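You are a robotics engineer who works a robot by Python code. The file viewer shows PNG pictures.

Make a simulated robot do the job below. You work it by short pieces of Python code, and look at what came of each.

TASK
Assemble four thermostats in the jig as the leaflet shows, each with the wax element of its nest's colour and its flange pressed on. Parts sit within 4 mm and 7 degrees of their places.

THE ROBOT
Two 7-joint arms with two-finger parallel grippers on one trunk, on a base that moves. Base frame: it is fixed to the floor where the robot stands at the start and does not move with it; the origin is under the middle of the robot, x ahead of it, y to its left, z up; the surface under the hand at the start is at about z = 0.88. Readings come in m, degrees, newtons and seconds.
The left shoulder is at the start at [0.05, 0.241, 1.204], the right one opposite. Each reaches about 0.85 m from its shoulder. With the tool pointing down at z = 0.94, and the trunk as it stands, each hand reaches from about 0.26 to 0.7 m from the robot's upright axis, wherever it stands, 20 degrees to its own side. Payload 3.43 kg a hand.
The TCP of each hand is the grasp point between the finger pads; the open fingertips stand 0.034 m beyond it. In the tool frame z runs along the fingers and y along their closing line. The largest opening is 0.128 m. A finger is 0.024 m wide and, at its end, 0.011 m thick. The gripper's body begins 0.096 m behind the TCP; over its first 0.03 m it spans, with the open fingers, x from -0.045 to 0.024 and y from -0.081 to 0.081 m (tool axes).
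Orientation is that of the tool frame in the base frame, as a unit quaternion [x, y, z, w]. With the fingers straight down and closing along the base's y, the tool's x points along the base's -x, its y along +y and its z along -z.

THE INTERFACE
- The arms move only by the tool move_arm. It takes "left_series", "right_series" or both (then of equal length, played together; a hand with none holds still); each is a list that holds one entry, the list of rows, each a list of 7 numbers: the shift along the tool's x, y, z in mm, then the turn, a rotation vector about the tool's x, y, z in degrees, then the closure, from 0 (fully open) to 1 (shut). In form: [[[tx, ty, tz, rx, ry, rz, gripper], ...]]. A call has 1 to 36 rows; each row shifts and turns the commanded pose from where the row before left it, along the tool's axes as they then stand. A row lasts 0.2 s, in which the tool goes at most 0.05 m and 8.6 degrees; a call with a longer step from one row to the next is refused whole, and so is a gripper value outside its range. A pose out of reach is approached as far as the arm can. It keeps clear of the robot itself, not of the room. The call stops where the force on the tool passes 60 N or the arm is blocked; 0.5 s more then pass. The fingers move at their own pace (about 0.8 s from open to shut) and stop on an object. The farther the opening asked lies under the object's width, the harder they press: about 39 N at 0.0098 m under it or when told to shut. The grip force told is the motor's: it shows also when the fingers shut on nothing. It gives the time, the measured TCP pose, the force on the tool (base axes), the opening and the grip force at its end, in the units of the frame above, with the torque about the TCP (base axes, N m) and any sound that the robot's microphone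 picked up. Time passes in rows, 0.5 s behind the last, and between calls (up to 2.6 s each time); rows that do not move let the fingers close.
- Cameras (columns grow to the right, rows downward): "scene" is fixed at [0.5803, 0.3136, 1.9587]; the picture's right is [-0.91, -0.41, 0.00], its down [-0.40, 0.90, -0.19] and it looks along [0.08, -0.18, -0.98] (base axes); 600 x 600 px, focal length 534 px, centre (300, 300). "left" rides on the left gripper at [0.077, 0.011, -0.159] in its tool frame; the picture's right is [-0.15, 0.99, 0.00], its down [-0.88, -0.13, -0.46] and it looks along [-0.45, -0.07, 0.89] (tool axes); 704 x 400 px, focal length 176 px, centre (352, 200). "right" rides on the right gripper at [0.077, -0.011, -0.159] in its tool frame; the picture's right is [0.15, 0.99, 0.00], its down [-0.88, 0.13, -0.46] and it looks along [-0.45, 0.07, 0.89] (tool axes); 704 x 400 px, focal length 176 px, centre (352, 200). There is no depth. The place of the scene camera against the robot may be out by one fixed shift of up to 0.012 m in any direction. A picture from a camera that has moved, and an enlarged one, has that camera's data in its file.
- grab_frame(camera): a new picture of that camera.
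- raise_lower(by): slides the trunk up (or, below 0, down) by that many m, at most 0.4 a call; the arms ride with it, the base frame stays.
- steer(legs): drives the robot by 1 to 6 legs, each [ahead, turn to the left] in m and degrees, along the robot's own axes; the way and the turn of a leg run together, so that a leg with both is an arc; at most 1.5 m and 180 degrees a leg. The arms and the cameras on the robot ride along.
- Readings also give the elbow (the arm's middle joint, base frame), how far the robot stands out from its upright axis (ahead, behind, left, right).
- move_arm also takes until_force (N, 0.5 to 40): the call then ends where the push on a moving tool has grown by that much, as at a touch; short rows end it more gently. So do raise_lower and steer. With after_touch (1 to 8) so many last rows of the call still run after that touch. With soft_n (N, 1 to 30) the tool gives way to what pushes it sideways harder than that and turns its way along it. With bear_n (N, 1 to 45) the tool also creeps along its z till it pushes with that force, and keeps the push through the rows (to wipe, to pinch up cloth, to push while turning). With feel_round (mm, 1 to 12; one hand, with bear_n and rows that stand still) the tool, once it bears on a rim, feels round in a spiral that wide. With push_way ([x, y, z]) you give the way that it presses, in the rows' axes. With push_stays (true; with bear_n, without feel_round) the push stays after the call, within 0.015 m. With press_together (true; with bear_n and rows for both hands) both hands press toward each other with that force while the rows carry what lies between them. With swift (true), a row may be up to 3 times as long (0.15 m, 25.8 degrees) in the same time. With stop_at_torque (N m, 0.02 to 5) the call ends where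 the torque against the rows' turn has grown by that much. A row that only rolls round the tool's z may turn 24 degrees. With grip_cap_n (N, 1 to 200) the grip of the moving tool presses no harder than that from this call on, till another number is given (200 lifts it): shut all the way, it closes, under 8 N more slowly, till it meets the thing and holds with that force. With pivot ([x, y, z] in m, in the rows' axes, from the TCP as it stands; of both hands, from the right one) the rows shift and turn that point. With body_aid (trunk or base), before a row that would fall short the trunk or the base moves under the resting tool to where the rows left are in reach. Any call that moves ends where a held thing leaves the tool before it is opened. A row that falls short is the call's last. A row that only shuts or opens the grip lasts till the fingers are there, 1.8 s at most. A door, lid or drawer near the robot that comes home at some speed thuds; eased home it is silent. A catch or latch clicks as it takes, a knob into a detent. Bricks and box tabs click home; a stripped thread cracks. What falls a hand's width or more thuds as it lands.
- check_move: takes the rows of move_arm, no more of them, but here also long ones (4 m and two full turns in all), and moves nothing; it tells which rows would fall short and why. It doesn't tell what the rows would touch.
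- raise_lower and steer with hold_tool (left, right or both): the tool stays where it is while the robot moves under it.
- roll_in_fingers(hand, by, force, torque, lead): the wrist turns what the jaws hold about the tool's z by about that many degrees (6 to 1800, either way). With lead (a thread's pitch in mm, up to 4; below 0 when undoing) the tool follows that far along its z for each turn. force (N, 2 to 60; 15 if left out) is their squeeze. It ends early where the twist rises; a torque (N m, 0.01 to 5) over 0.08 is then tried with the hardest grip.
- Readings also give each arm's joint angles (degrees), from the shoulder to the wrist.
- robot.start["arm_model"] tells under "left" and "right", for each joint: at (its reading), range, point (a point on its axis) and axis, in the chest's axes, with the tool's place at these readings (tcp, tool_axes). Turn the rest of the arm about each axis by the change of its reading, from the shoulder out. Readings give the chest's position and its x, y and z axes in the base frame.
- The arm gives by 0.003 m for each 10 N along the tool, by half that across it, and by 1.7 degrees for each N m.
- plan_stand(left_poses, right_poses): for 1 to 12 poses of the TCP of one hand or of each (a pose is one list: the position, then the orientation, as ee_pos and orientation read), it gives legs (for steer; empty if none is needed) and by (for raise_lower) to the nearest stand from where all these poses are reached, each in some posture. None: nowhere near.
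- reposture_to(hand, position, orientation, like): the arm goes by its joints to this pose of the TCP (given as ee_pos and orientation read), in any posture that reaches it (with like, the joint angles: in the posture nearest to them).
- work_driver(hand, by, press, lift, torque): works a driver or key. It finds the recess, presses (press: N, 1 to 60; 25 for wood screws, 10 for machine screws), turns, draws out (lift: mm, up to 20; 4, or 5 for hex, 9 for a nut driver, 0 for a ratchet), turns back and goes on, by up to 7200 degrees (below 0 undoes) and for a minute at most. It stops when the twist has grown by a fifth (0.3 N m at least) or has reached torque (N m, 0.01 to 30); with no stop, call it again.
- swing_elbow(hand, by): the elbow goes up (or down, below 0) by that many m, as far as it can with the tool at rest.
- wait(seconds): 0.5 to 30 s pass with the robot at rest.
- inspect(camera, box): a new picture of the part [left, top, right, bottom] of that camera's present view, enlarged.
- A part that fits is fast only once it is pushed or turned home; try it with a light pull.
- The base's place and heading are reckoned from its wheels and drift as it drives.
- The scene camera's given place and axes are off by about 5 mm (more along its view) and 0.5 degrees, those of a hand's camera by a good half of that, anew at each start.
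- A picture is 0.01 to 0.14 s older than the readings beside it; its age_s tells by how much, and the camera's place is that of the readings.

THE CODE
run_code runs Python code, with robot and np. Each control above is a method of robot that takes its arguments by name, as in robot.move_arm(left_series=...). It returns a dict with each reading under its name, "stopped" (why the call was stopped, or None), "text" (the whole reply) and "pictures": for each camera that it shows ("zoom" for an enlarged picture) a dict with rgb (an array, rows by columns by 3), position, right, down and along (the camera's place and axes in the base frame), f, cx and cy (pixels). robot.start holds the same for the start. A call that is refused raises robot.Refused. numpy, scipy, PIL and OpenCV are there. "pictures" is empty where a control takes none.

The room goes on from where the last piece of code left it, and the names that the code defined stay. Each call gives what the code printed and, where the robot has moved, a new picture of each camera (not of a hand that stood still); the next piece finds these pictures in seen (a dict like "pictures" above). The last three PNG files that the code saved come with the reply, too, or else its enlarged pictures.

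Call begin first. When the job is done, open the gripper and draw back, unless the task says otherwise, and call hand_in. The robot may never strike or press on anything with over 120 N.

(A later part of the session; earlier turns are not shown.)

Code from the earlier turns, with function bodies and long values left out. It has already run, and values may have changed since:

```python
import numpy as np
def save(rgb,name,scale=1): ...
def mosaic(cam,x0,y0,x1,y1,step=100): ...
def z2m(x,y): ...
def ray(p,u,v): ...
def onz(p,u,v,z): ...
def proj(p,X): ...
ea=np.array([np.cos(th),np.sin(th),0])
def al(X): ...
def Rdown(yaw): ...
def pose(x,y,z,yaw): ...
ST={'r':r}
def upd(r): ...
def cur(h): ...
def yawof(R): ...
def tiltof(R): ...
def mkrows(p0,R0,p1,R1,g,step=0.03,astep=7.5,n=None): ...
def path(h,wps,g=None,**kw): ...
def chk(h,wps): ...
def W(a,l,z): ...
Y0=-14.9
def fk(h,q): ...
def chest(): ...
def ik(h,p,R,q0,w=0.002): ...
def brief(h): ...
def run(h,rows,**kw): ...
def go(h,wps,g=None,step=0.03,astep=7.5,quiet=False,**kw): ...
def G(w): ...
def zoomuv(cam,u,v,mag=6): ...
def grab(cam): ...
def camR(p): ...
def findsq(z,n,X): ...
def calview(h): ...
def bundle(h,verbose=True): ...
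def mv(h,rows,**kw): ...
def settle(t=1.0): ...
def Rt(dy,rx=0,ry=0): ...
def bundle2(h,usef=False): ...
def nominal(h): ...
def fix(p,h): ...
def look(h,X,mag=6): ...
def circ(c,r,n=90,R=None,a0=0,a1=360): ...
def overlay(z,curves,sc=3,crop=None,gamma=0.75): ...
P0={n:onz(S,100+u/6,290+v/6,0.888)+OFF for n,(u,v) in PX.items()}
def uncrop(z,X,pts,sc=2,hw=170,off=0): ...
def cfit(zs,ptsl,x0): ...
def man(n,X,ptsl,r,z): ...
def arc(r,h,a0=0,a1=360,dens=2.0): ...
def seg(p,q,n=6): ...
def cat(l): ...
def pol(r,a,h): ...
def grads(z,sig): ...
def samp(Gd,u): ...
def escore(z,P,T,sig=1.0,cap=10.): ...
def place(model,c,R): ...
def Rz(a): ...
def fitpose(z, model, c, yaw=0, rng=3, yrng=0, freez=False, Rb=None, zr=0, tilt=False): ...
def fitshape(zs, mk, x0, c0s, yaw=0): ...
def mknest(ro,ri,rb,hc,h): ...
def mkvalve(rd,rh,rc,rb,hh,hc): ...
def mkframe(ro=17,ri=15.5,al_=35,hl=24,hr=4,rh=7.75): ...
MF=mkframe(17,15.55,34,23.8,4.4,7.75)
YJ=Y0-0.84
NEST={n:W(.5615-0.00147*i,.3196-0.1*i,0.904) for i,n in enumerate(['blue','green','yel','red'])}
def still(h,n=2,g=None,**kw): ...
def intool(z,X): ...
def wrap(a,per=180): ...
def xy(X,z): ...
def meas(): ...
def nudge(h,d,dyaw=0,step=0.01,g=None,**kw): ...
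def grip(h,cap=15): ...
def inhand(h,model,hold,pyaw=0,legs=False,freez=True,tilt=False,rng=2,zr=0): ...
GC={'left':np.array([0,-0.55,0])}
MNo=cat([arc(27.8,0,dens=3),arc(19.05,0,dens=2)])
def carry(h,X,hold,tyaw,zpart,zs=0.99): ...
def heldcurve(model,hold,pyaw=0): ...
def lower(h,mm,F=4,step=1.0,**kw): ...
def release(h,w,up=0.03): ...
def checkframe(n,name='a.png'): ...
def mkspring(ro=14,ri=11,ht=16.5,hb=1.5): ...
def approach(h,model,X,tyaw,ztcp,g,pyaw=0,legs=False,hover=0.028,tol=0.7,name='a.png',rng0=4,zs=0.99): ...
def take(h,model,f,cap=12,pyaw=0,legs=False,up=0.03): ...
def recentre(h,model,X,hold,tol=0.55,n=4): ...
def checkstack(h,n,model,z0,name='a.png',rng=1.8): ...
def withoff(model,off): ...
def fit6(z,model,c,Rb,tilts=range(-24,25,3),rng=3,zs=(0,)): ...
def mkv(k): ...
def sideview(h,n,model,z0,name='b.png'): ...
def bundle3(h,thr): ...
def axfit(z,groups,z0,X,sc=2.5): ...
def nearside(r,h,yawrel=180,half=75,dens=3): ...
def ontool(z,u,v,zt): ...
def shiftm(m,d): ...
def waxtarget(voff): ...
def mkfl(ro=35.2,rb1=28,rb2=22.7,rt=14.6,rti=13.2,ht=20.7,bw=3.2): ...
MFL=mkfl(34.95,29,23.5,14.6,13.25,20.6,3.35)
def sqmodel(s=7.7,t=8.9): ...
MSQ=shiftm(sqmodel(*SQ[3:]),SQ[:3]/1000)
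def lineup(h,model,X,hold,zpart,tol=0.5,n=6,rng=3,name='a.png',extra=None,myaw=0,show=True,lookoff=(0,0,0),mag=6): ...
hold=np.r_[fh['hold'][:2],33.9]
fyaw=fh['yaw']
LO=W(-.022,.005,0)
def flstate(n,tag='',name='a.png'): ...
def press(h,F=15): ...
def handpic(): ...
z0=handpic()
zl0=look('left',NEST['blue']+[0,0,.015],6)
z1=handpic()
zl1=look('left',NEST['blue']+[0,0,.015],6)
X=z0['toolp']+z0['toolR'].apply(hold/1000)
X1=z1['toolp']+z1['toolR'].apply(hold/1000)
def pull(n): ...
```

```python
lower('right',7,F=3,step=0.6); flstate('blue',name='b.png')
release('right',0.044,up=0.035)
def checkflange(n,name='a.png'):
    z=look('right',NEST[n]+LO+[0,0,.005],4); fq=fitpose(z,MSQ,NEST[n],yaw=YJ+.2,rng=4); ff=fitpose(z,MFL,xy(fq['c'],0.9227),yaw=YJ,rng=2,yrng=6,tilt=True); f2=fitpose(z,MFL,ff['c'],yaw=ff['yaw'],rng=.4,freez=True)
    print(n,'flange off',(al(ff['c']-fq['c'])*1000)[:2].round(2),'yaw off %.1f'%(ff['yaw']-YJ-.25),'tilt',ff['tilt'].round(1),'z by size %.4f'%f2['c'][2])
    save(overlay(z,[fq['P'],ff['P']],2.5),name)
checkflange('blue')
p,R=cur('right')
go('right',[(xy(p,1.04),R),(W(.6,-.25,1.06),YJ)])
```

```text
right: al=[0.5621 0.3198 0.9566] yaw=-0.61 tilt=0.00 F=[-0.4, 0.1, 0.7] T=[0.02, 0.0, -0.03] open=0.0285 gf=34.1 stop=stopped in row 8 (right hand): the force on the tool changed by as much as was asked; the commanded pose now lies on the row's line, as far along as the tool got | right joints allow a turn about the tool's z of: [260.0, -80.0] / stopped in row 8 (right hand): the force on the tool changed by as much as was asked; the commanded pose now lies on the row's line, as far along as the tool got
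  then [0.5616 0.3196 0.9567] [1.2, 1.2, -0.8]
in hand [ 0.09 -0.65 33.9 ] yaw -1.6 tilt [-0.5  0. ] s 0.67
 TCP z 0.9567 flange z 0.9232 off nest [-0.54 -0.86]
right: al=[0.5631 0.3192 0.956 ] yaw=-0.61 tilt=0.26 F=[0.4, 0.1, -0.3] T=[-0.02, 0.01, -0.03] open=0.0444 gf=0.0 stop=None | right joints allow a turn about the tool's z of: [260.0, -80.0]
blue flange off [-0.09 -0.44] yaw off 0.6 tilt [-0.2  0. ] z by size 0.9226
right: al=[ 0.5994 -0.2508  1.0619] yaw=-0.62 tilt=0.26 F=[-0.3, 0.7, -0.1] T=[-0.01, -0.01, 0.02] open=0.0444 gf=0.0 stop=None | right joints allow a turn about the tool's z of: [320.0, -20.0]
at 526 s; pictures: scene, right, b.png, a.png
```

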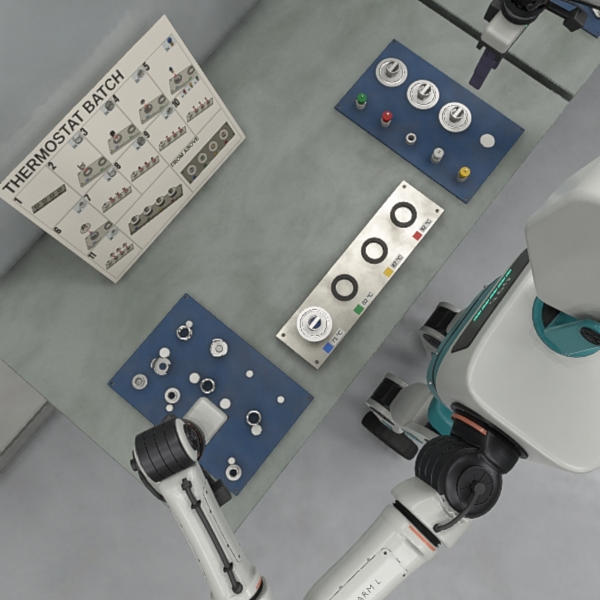

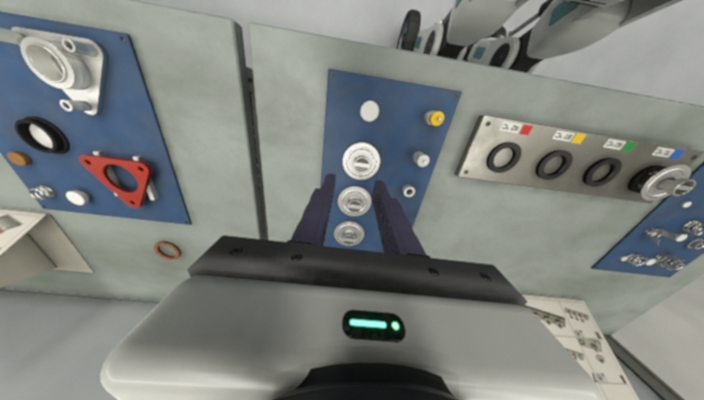

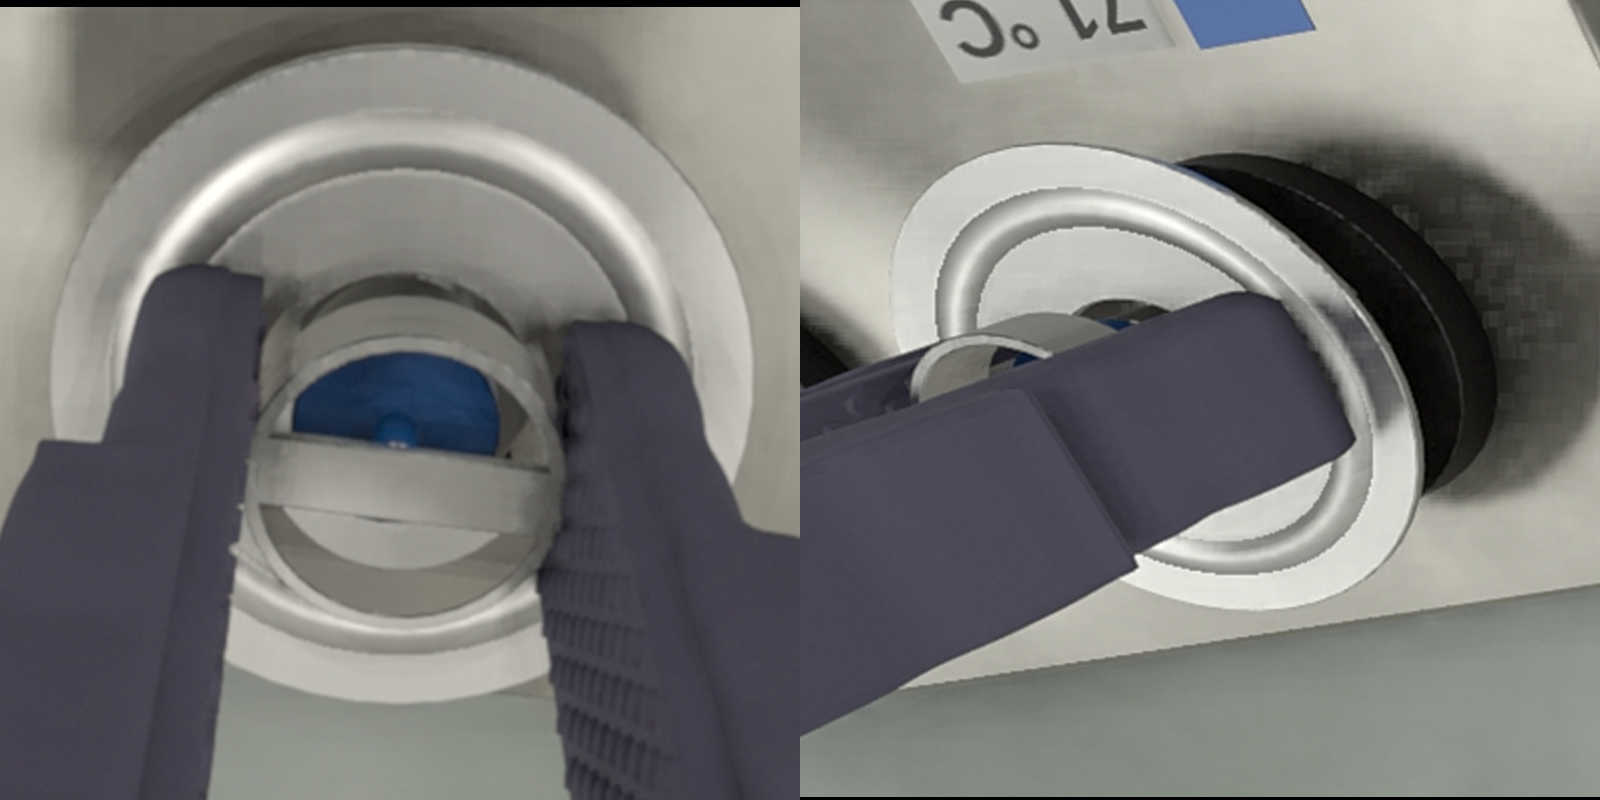

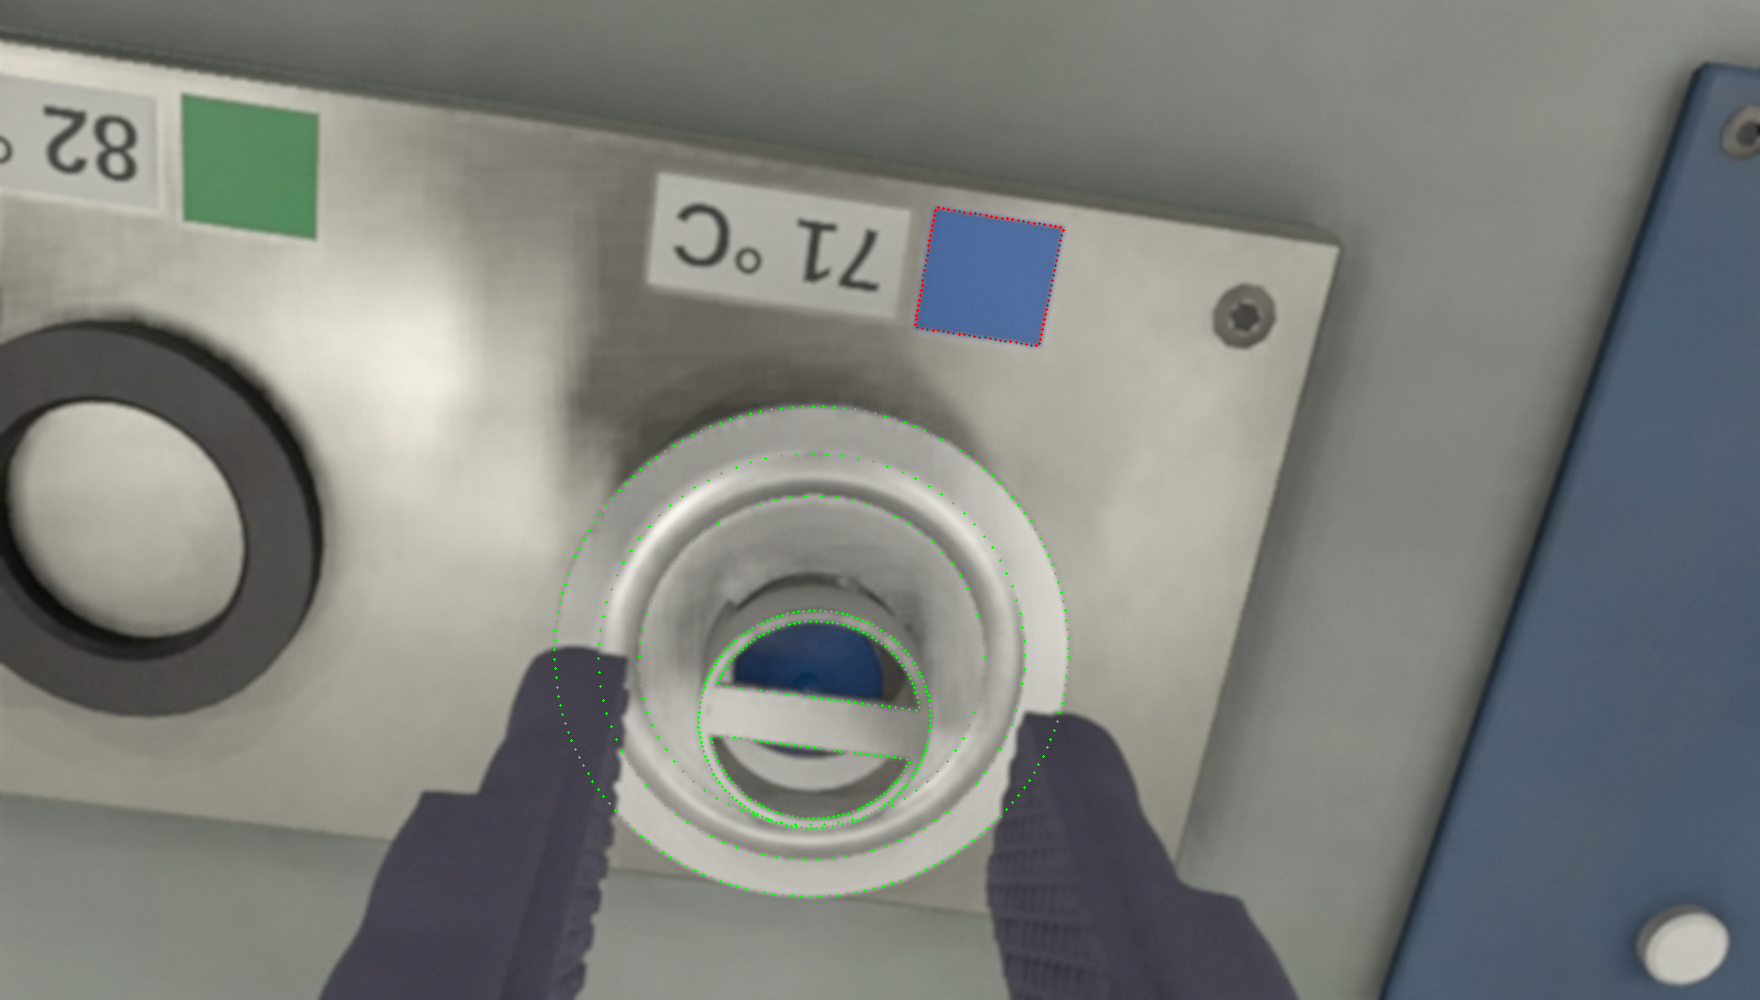

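```python
NEST.update(green=W(.5625,.2195,.904),yel=W(.5617,.1195,.904),red=W(.5607,.0195,.904))
go('left',[(W(.72,.56,1.0),YJ)],g=0.0); settle()
FR={};ims=[]
for n in ('f1','f3','f4'):
    X=xy(P0[n],.8878)+W(.001,0,0); z=look('left',X); f=fitpose(z,MF,X,yaw=Y0+90,yrng=90,rng=3); FR[n]=f
    print(n,al(f['c']),'hand yaw',wrap(f['yaw']-90-Y0),f['s']); ims.append(overlay(z,[f['P']],2,(f['c'],150)))
save(np.hstack(ims),'a.png')
```

```text
left: al=[0.7212 0.5619 1.0004] yaw=-0.84 tilt=0.00 F=[-0.4, -0.7, 0.7] T=[0.0, -0.01, 0.0] open=0.1283 gf=0.0 stop=None | left joints allow a turn about the tool's z of: [190.0, -150.0]
f1 [0.6832 0.4737 0.8878] hand yaw 39.19075379266954 1.6458976179078346
f3 [0.7503 0.5711 0.8878] hand yaw -73.87504920968381 1.3547704103566418
f4 [0.6177 0.6054 0.8878] hand yaw 12.85296421714986 1.414377372278404
at 529 s; pictures: scene, left, a.png
```

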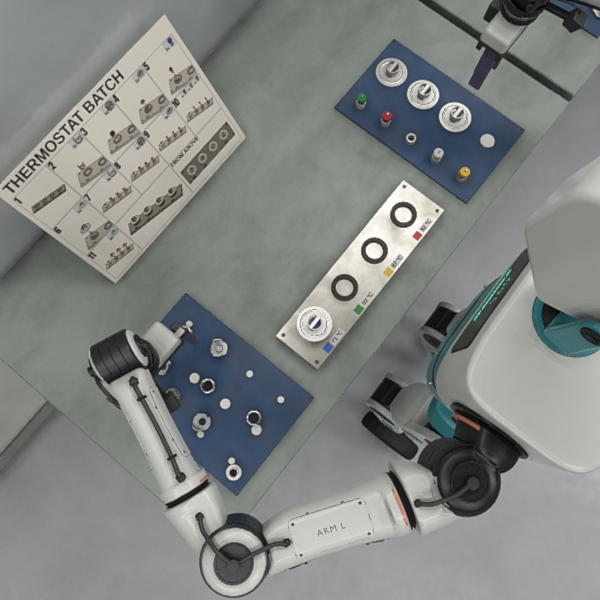

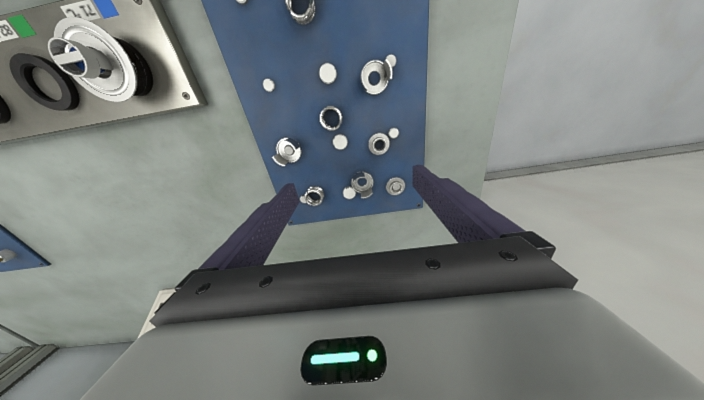

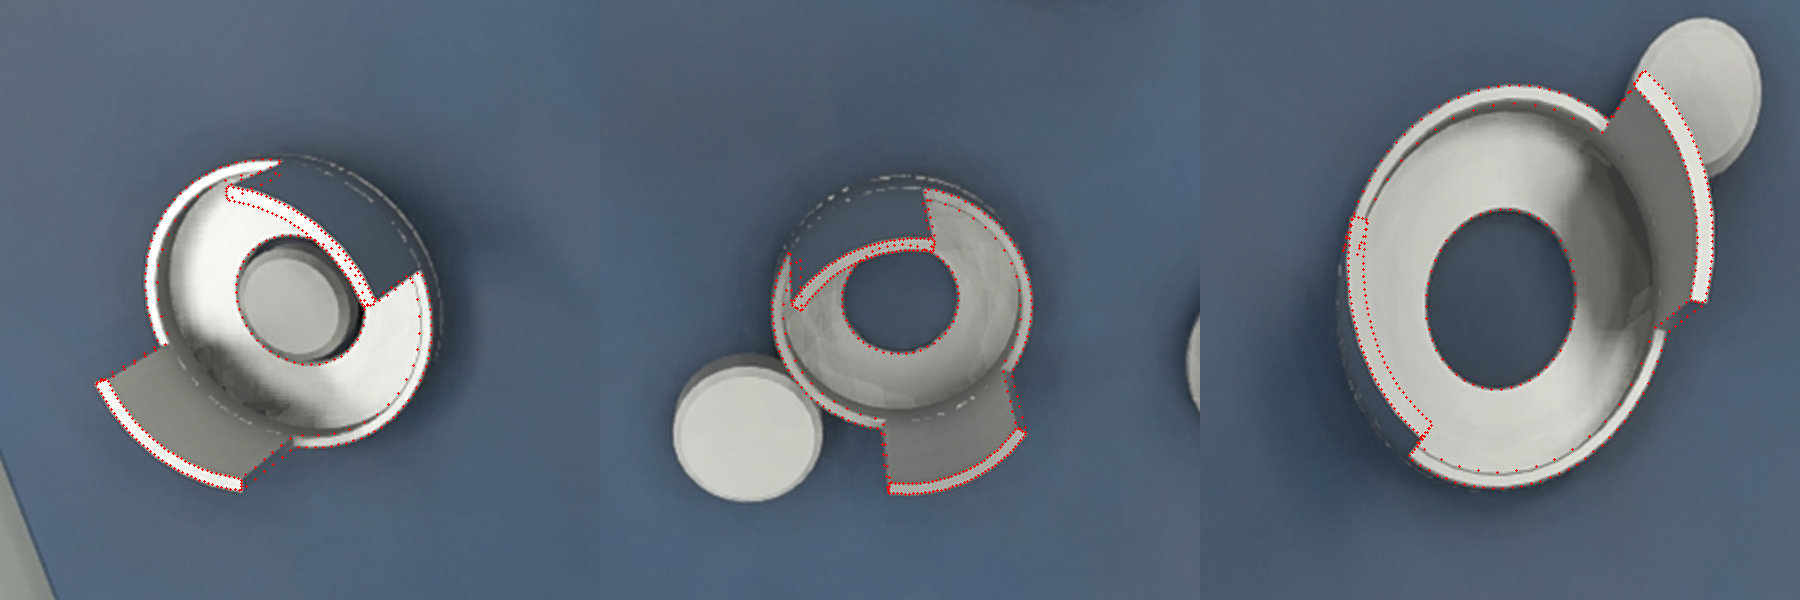

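```python
def pickframe(fn_):
    f=FR[fn_]; ty=Y0+wrap(f['yaw']-90-Y0)
    f=approach('left',MF,f['c'],ty,0.932,G(0.048),pyaw=ty+90,legs=True,zs=1.02,hover=0.03,name='c.png'); assert f is not None and f['s']>0.7
    return take('left',MF,f,cap=15,pyaw=90,legs=True)
def putframe(n,hold):
    carry('left',NEST[n],hold+[0,0,1.7],YJ+.3,0.911,zs=1.02)
    fh=inhand('left',MF,hold,90,True,False); hold=fh['hold']; assert abs(fh['yaw']-90)<2.5
    fn=lineup('left',MNo,NEST[n],hold+[0,0,1.7],0.908,extra=heldcurve(MF,hold,90),name='b.png',n=8); assert np.linalg.norm(fn['e'][:2])<0.001
    lower('left',15,F=3,step=0.8)
    fh=inhand('left',MF,hold,90,True,False,True); zb=(cur('left')[0][2]-hold[2]/1000+fh['c'][2])/2-0.0017; print('base z',zb)
    assert zb<0.898
    release('left',0.046); checkframe(n)
hold=pickframe('f4'); putframe('green',hold)
```

```text
part [0.6191 0.6034 0.8878] yaw 102.9 s 1.25 err [-0.57 -0.78 -1.7 ] eyaw 0.2 tilt 0.13
part [0.6192 0.605  0.8878] yaw 102.8 s 1.13 err [-0.44  0.07 -0.38] eyaw 0.1 tilt 0.23
left: al=[0.619  0.6044 0.931 ] yaw=12.72 tilt=0.23 F=[0.4, 0.1, 0.6] T=[0.0, 0.0, -0.05] open=0.0327 gf=14.8 stop=None | left joints allow a turn about the tool's z of: [200.0, -130.0]
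left: al=[0.6192 0.6047 0.9614] yaw=12.72 tilt=0.23 F=[0.0, -0.4, 0.0] T=[-0.01, -0.01, 0.01] open=0.0327 gf=13.8 stop=None
in hand [ 0.42 -0.62 44.58] yaw 90.0 tilt [0. 0.] s 0.67
in hand [ 0.94 -0.59 43.11] yaw 90.2 tilt [-0.2 -0. ] s 0.77
in hand [ 0.34 -0.64 44.58] yaw 90.2 tilt [0. 0.] s 0.82
target [0.563 0.219 0.904] s 0.57 err [-0.16 -0.61 -2.88] yaw -0.76 tilt 0.32 [-0.3, 0.4, 0.6]
target [0.5626 0.2201 0.904 ] s 0.64 err [-0.73 -0.53  0.27] yaw -0.67 tilt 0.24 [0.2, 0.8, -0.1]
target [0.5631 0.2206 0.904 ] s 0.53 err [ 0.63 -0.12 -0.5 ] yaw -0.80 tilt 0.34 [-0.4, 0.2, 0.3]
target [0.5619 0.219  0.904 ] s 0.57 err [0.13 0.08 1.26] yaw -0.65 tilt 0.25 [0.3, -0.4, 0.7]
target [0.5621 0.2199 0.904 ] s 0.56 err [ 0.01  0.88 -0.67] yaw -0.70 tilt 0.27 [0.0, 1.1, -0.3]
target [0.5616 0.2189 0.904 ] s 0.52 err [ 0.58  0.03 -0.44] yaw -0.65 tilt 0.25 [0.2, -0.1, -0.2]
target [0.5616 0.2189 0.904 ] s 0.53 err [ 0.59  0.04 -0.44] yaw -0.65 tilt 0.25 [1.3, 0.0, 0.2]
target [0.5626 0.2194 0.904 ] s 0.59 err [-0.72 -0.53  1.49] yaw -0.71 tilt 0.30 [-0.5, 0.4, -0.2]
left: al=[0.5633 0.2211 0.9413] yaw=-0.61 tilt=0.36 F=[0.2, -0.5, 1.1] T=[-0.01, -0.03, 0.0] open=0.0327 gf=14.5 stop=stopped in row 19 (left hand): the force on the tool changed by as much as was asked; the commanded pose now lies on the row's line, as far along as the tool got | left joints allow a turn about the tool's z of: [260.0, -80.0] / stopped in row 19 (left hand): the force on the tool changed by as much as was asked; the commanded pose now lies on the row's line, as far along as the tool got
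  then [0.5633 0.2212 0.9413] [-1.1, -0.8, 0.8]
in hand [ 0.29 -0.64 44.58] yaw 90.1 tilt [-0.  -0.3] s 0.90
base z 0.8945550391753219
left: al=[0.5635 0.2212 0.9414] yaw=-0.73 tilt=0.26 F=[0.0, 0.2, -0.7] T=[-0.01, -0.03, 0.0] open=0.0458 gf=0.1 stop=None | left joints allow a turn about the tool's z of: [260.0, -80.0]
frame off nest [-0.14  0.47 -6.2 ] yaw off 0.4 s 1.34 nest [0.5619 0.2195 0.904 ]
at 570 s; pictures: scene, left, c.png, b.png, a.png
```

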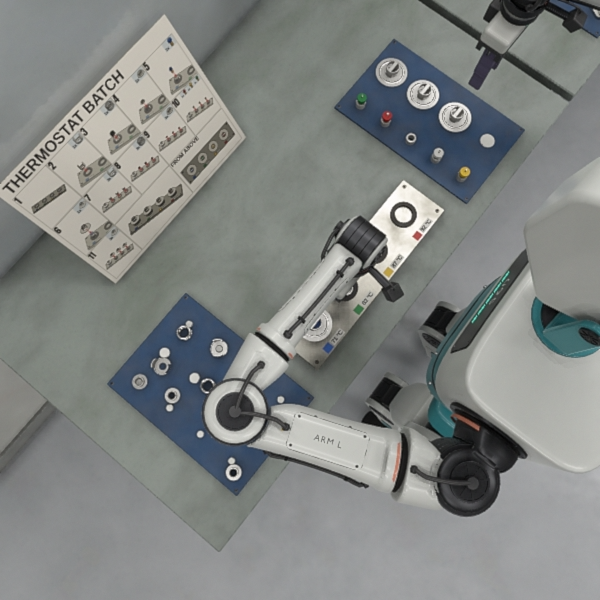

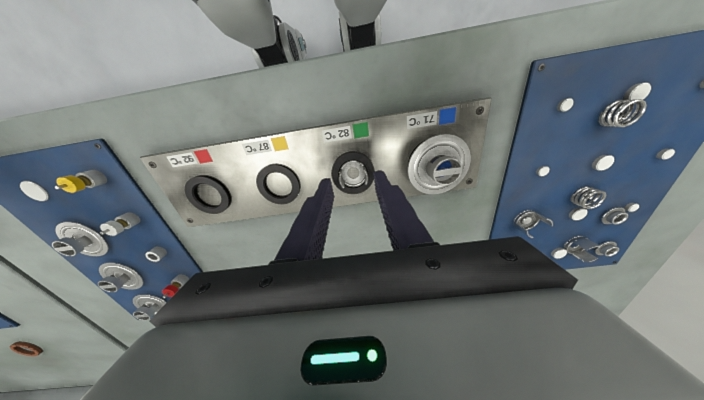

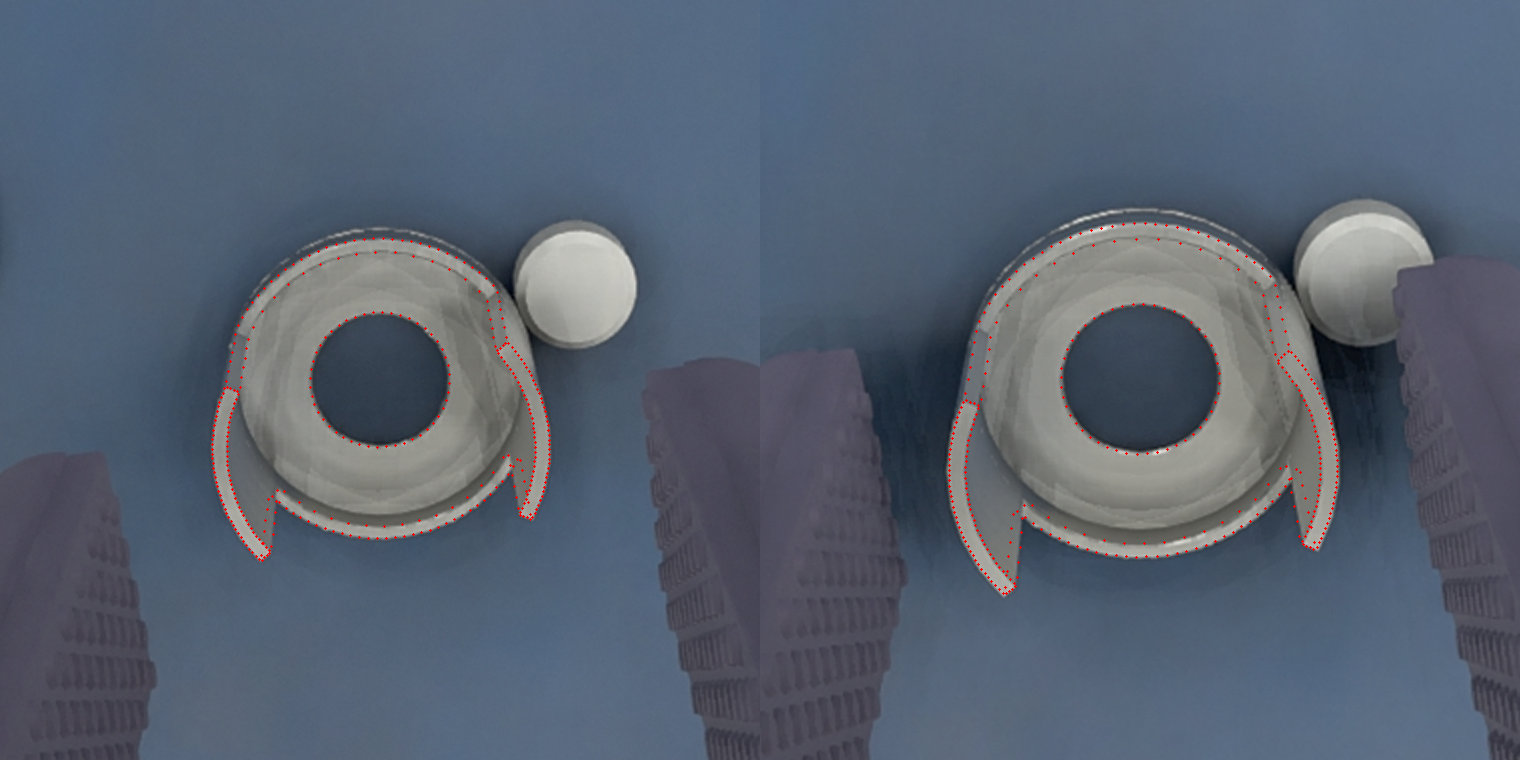

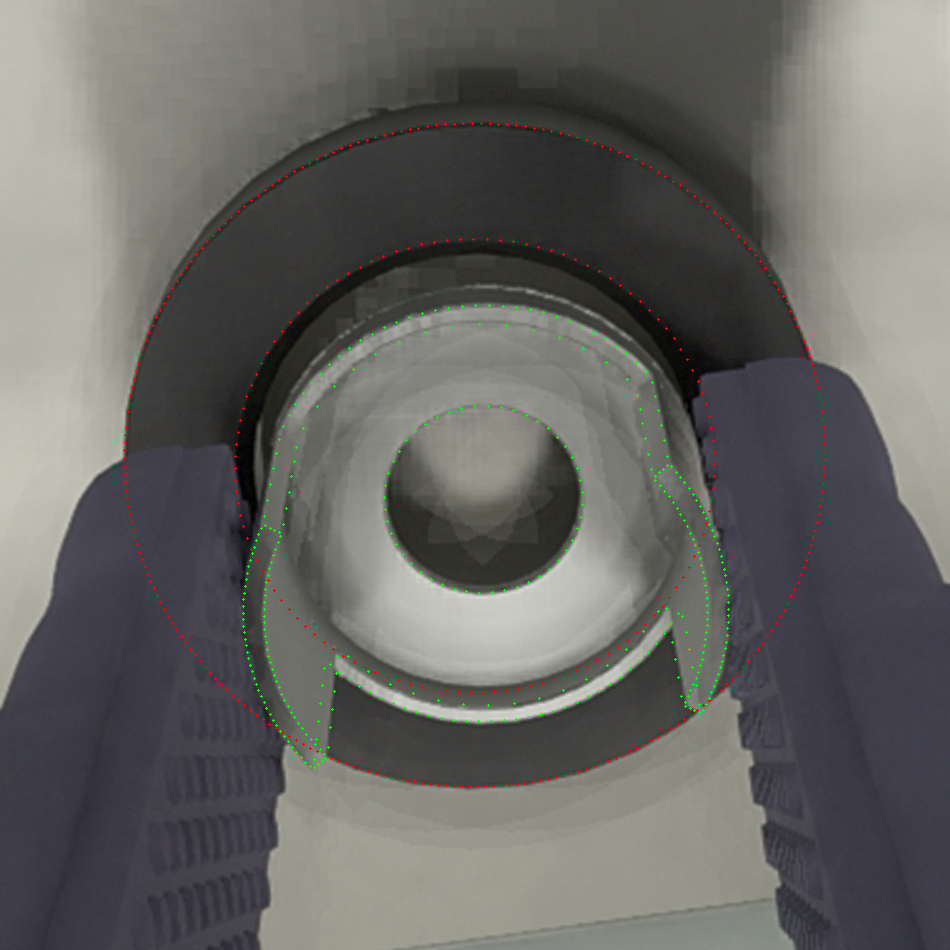

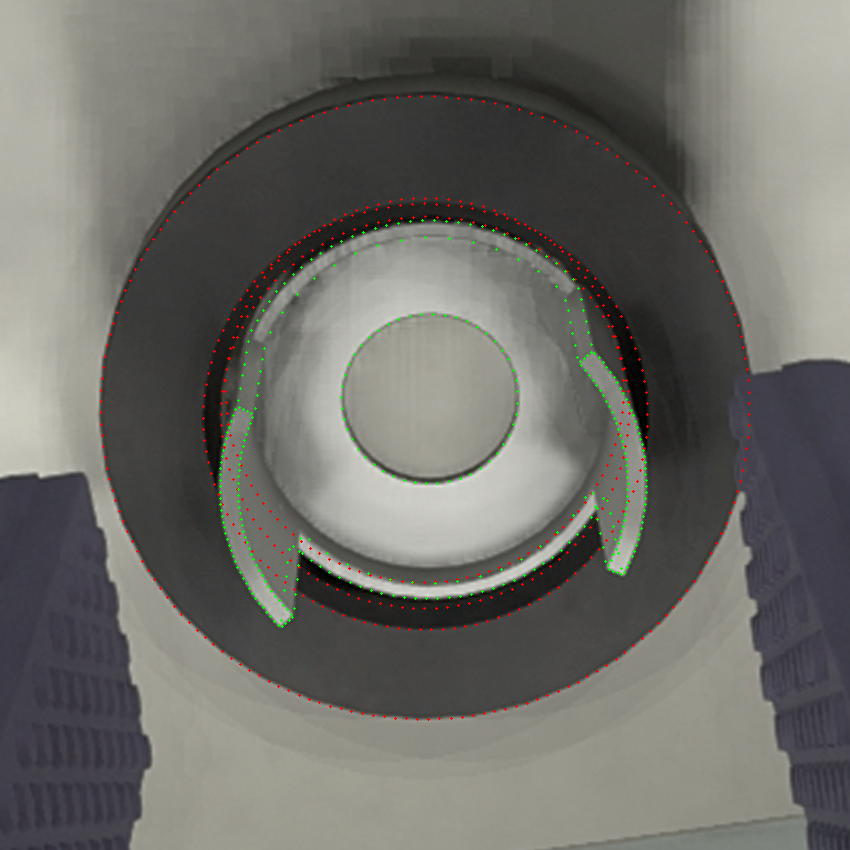

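```python
def take(h,model,f,cap=12,pyaw=0,legs=False,up=0.03,sizew=0.6,depth=None):
    hold=intool(f['z'],f['c']); hold[1]=GC[h][1]
    d2=(cur(h)[0][2]-f['c'][2])*1000; d=(hold[2]+d2)/2
    grip(h,cap)
    r=nudge(h,[0,0,0.012],step=0.003,until_force=8)
    if r['stopped']: print(brief(h)); raise RuntimeError('stopped')
    nudge(h,[0,0,up-0.012],step=0.006); settle(0.8); print(brief(h))
    fh2=inhand(h,model,hold,pyaw,legs,True,True); assert np.abs(fh2['tilt']).max()<4
    ds=fh2['hold'][2]; print('depth cam %.2f tcp %.2f size %.2f'%(hold[2],d2,ds))
    hold[2]=depth if depth else (sizew*ds+(1-sizew)*d if abs(ds-d)<2.5 else d)
    fh=inhand(h,model,hold,pyaw,legs,False)
    save(overlay(fh['z'],[fh['P']],2.5,(fh['c'],170)),'b.png'); return fh['hold']
def putframe(n,hold):
    carry('left',NEST[n],hold+[0,0,1.7],YJ+.3,0.911,zs=1.02)
    fh=inhand('left',MF,hold,90,True,False); hold=fh['hold']; assert abs(fh['yaw']-90)<2.5
    fn=lineup('left',MNo,NEST[n],hold+[0,0,1.7],0.908,extra=heldcurve(MF,hold,90),name='b.png',n=8,tol=0.65); assert np.linalg.norm(fn['e'][:2])<0.0012
    lower('left',15,F=3,step=0.8)
    fh=inhand('left',MF,hold,90,True,False,True); zb=(cur('left')[0][2]-hold[2]/1000+fh['c'][2])/2-0.0017; print('base z',zb)
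    assert zb<0.898
    release('left',0.046); checkframe(n)
go('right',[(W(.6,-.30,1.08),YJ)],quiet=True)
hold=pickframe('f1'); putframe('yel',hold)
```

```text
part [0.6833 0.4728 0.8878] yaw 129.2 s 1.15 err [2.07 1.67 0.6 ] eyaw -0.0 tilt 0.05
part [0.6857 0.4722 0.8878] yaw 129.0 s 1.11 err [ 0.76  0.57 -1.38] eyaw -0.2 tilt 0.02
part [0.6836 0.4734 0.8878] yaw 129.3 s 1.06 err [ 0.38  0.07 -0.5 ] eyaw -0.1 tilt 0.02
left: al=[0.6841 0.4741 0.9308] yaw=39.25 tilt=0.11 F=[0.1, 0.1, -0.4] T=[-0.04, -0.02, 0.01] open=0.0329 gf=14.3 stop=None | left joints allow a turn about the tool's z of: [250.0, -90.0]
left: al=[0.6837 0.4745 0.9611] yaw=39.25 tilt=0.11 F=[-1.0, 0.7, -0.5] T=[-0.03, 0.0, 0.02] open=0.0329 gf=14.5 stop=None
in hand [ 0.23 -0.48 43.42] yaw 89.8 tilt [0.2 0.3] s 0.77
depth cam 44.70 tcp 43.00 size 43.42
in hand [ 0.1  -0.55 43.59] yaw 89.9 tilt [0. 0.] s 0.76
in hand [ 0.8  -0.41 43.59] yaw 89.7 tilt [0. 0.] s 0.76
target [0.5624 0.1192 0.904 ] s 0.60 err [-0.39 -0.61 -4.13] yaw -0.93 tilt 0.35 [0.0, -0.3, -0.4]
target [0.5626 0.1189 0.904 ] s 0.62 err [-0.52 -0.48 -0.26] yaw -0.81 tilt 0.34 [0.4, 0.4, -0.2]
target [0.5619 0.1191 0.904 ] s 0.72 err [-0.05  0.25  2.1 ] yaw -0.89 tilt 0.29 [-0.2, 0.5, 0.0]
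target [0.5627 0.1189 0.904 ] s 0.65 err [-0.2  -0.12 -1.07] yaw -0.86 tilt 0.31 [-0.7, 0.6, 0.1]
left: al=[0.5623 0.1202 0.9492] yaw=-0.73 tilt=0.34 F=[-0.2, 0.4, 0.4] T=[0.01, 0.02, -0.02] open=0.0329 gf=14.9 stop=stopped in row 8 (left hand): the force on the tool changed by as much as was asked; the commanded pose now lies on the row's line, as far along as the tool got | left joints allow a turn about the tool's z of: [260.0, -80.0] / stopped in row 8 (left hand): the force on the tool changed by as much as was asked; the commanded pose now lies on the row's line, as far along as the tool got
  then [0.5623 0.1202 0.9492] [-0.6, -0.2, -0.2]
in hand [ 0.84 -0.44 43.59] yaw 89.9 tilt [0.1 0.2] s 0.86
base z 0.9044755029980394
Traceback (most recent call last):
  File "code63", line 23, in <module>
    hold=pickframe('f1'); putframe('yel',hold)
                          ~~~~~~~~^^^^^^^^^^^^
  File "code63", line 20, in putframe
    assert zb<0.898
           ^^^^^^^^
AssertionError
at 603 s; pictures: scene, right, left, c.png, b.png
```

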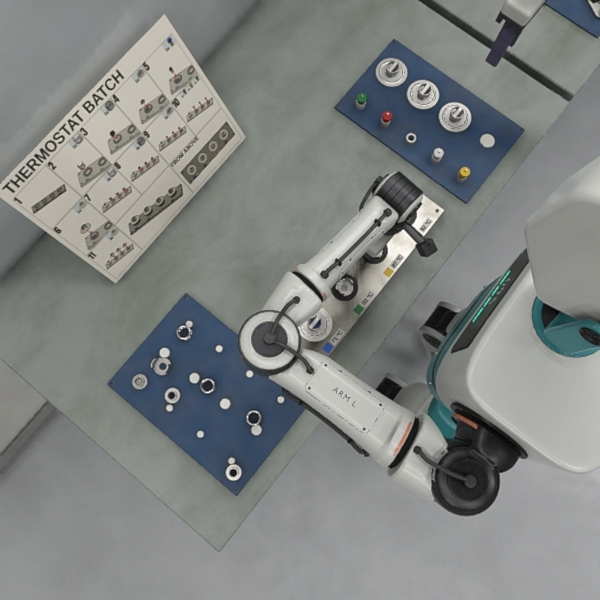

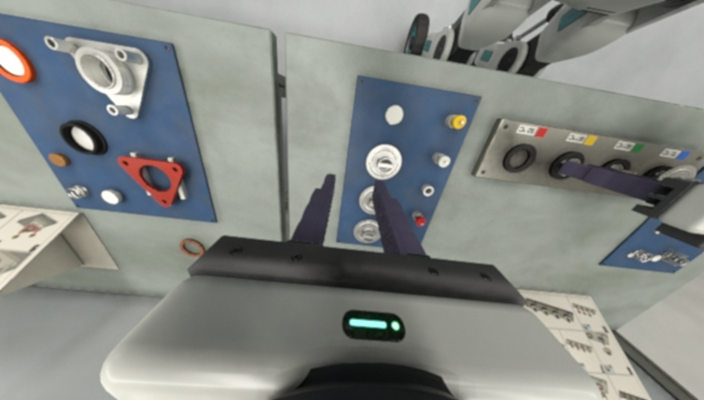

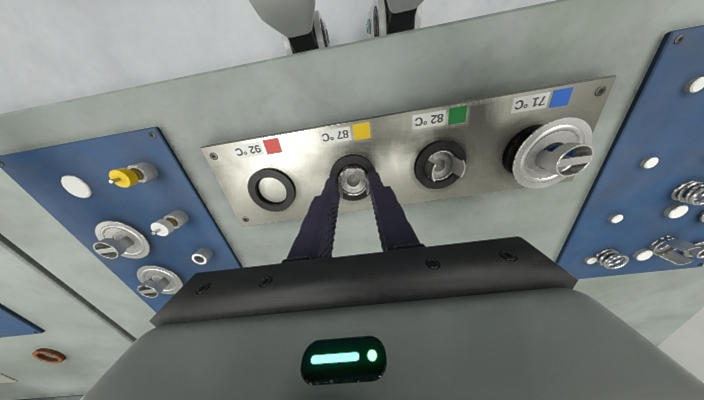

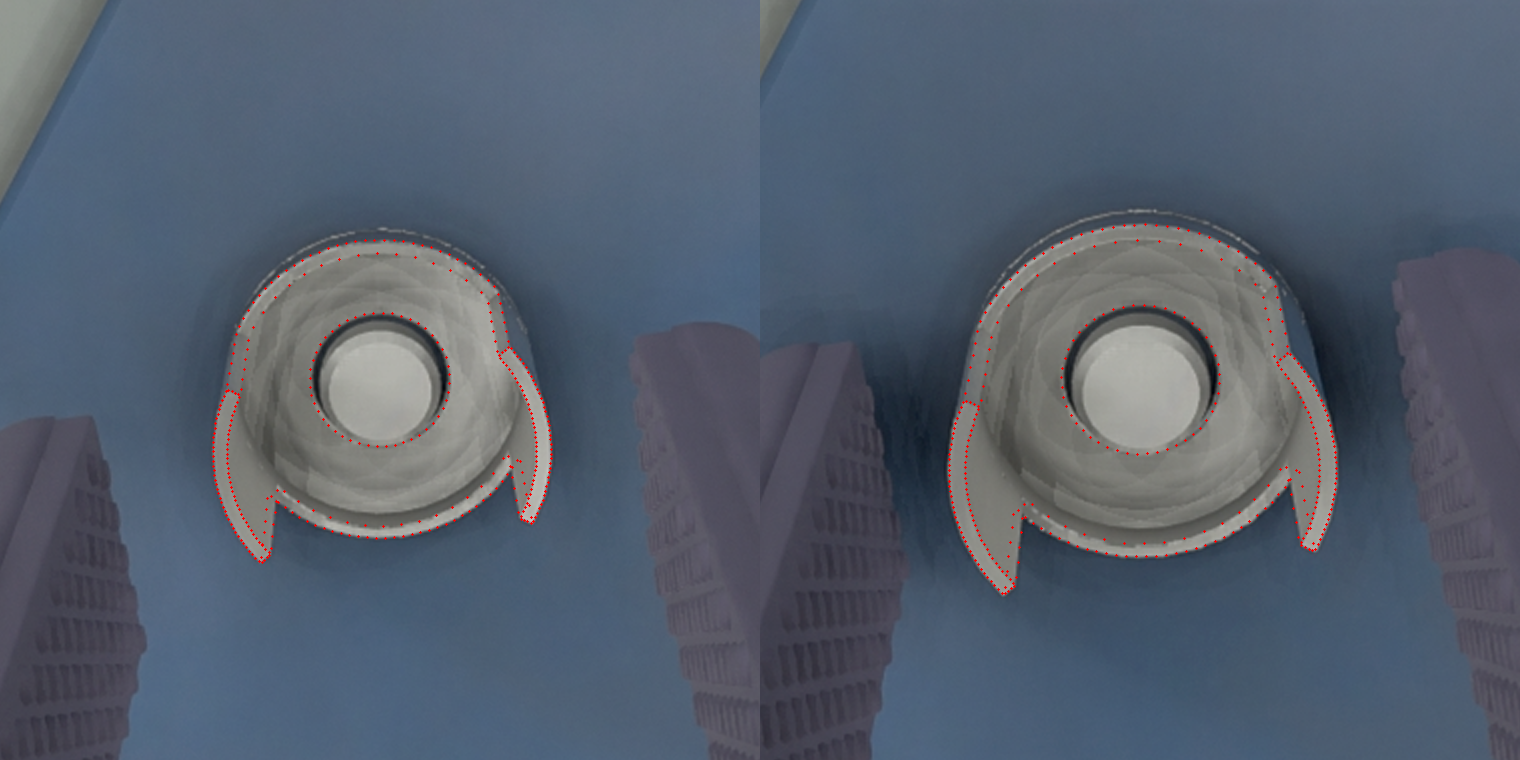

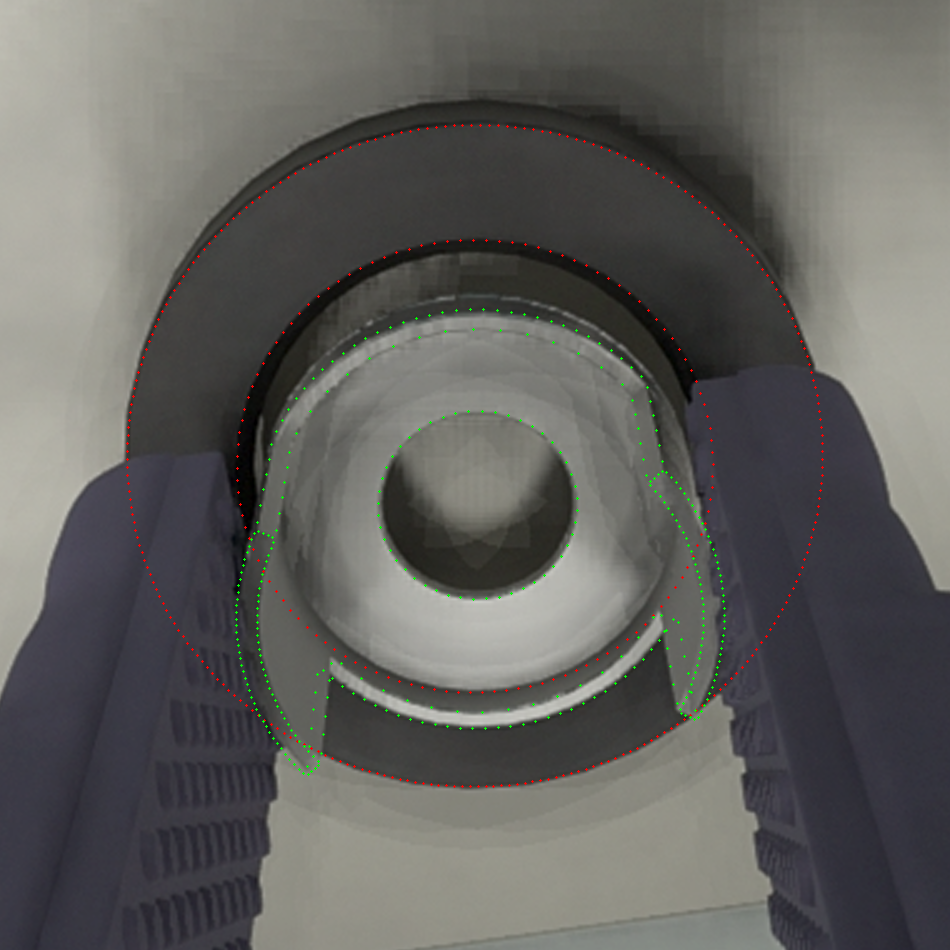

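```python
fh=inhand('left',MF,hold,90,True,True,True); z=fh['z']; f=fitpose(z,MNo,NEST['yel'],rng=3); f2=fitpose(z,MNo,f['c'],rng=.4,freez=True)
print('base z',fh['c'][2]-.0017,al(fh['c']-f['c'])*1000,'nest by size',al(f2['c']),al(fh['c']-f2['c'])*1000)
save(overlay(z,[f['P'],fh['P']],4,(f['c'],190)),'a.png')
```

```text
in hand [ 0.02 -0.55 45.64] yaw 89.7 tilt [-0.  -0.3] s 1.00
base z 0.9029933968170267 [0.9501 0.0561 0.6934] nest by size [0.5612 0.1199 0.9047] [1.1638 0.0006 0.0122]
at 603 s; pictures: a.png
```

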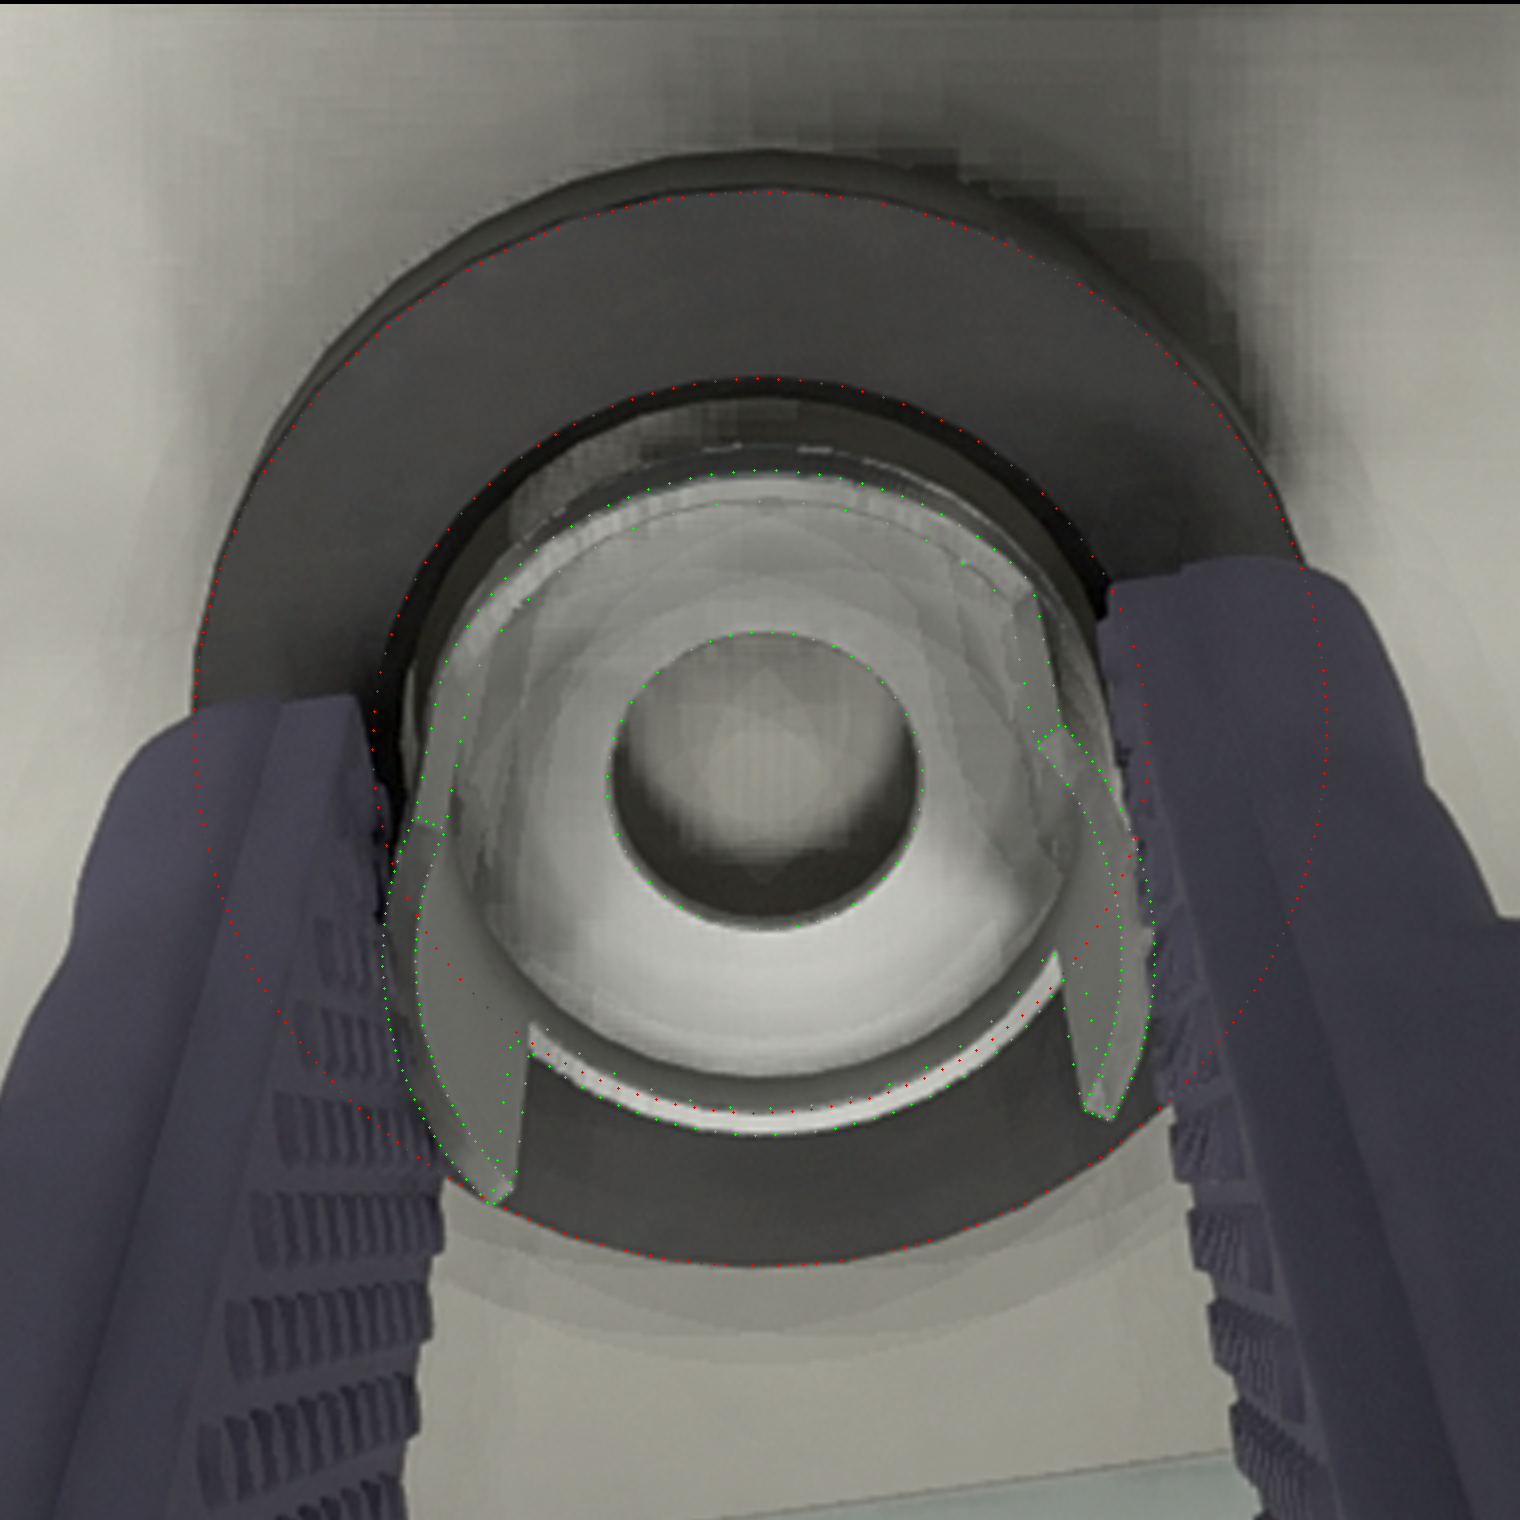

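```python
hold=fh['hold']
nudge('left',[0,0,0.003]-ea*0.0007)
fn=lineup('left',MNo,NEST['yel'],hold+[0,0,1.7],0.9065,extra=heldcurve(MF,hold,90),name='b.png',n=8,tol=0.5)
lower('left',14,F=3.5,step=0.8)
fh=inhand('left',MF,hold,90,True,True,True); zb=(cur('left')[0][2]-fh['hold'][2]/1000+fh['c'][2])/2-0.0017; print('base z',zb)
assert zb<0.898
release('left',0.046); checkframe('yel')
```

```text
target [0.5618 0.1195 0.904 ] s 0.68 err [-1.23 -0.02  1.27] yaw -0.70 tilt 0.31 [0.4, -0.1, -0.4]
target [0.5614 0.1182 0.904 ] s 0.74 err [ 0.14 -0.26  0.34] yaw -0.83 tilt 0.37 [0.4, -0.1, 0.5]
left: al=[0.5608 0.1196 0.943 ] yaw=-0.84 tilt=0.36 F=[0.6, 0.6, 0.1] T=[-0.03, 0.02, 0.03] open=0.0329 gf=14.7 stop=stopped in row 17 (left hand): the force on the tool changed by as much as was asked; the commanded pose now lies on the row's line, as far along as the tool got | left joints allow a turn about the tool's z of: [260.0, -70.0] / stopped in row 17 (left hand): the force on the tool changed by as much as was asked; the commanded pose now lies on the row's line, as far along as the tool got
  then [0.5608 0.1196 0.943 ] [-0.8, 0.1, -0.6]
in hand [-0.11 -0.53 45.81] yaw 89.9 tilt [ 0.1 -0.2] s 1.01
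base z 0.8958102593612696
left: al=[0.5609 0.1197 0.943 ] yaw=-0.84 tilt=0.36 F=[0.2, 0.4, -0.3] T=[-0.01, -0.04, 0.01] open=0.046 gf=0.1 stop=None | left joints allow a turn about the tool's z of: [260.0, -70.0]
frame off nest [-0.35  0.34 -6.2 ] yaw off -0.3 s 1.37 nest [0.562  0.1196 0.904 ]
at 614 s; pictures: scene, left, b.png, a.png
```

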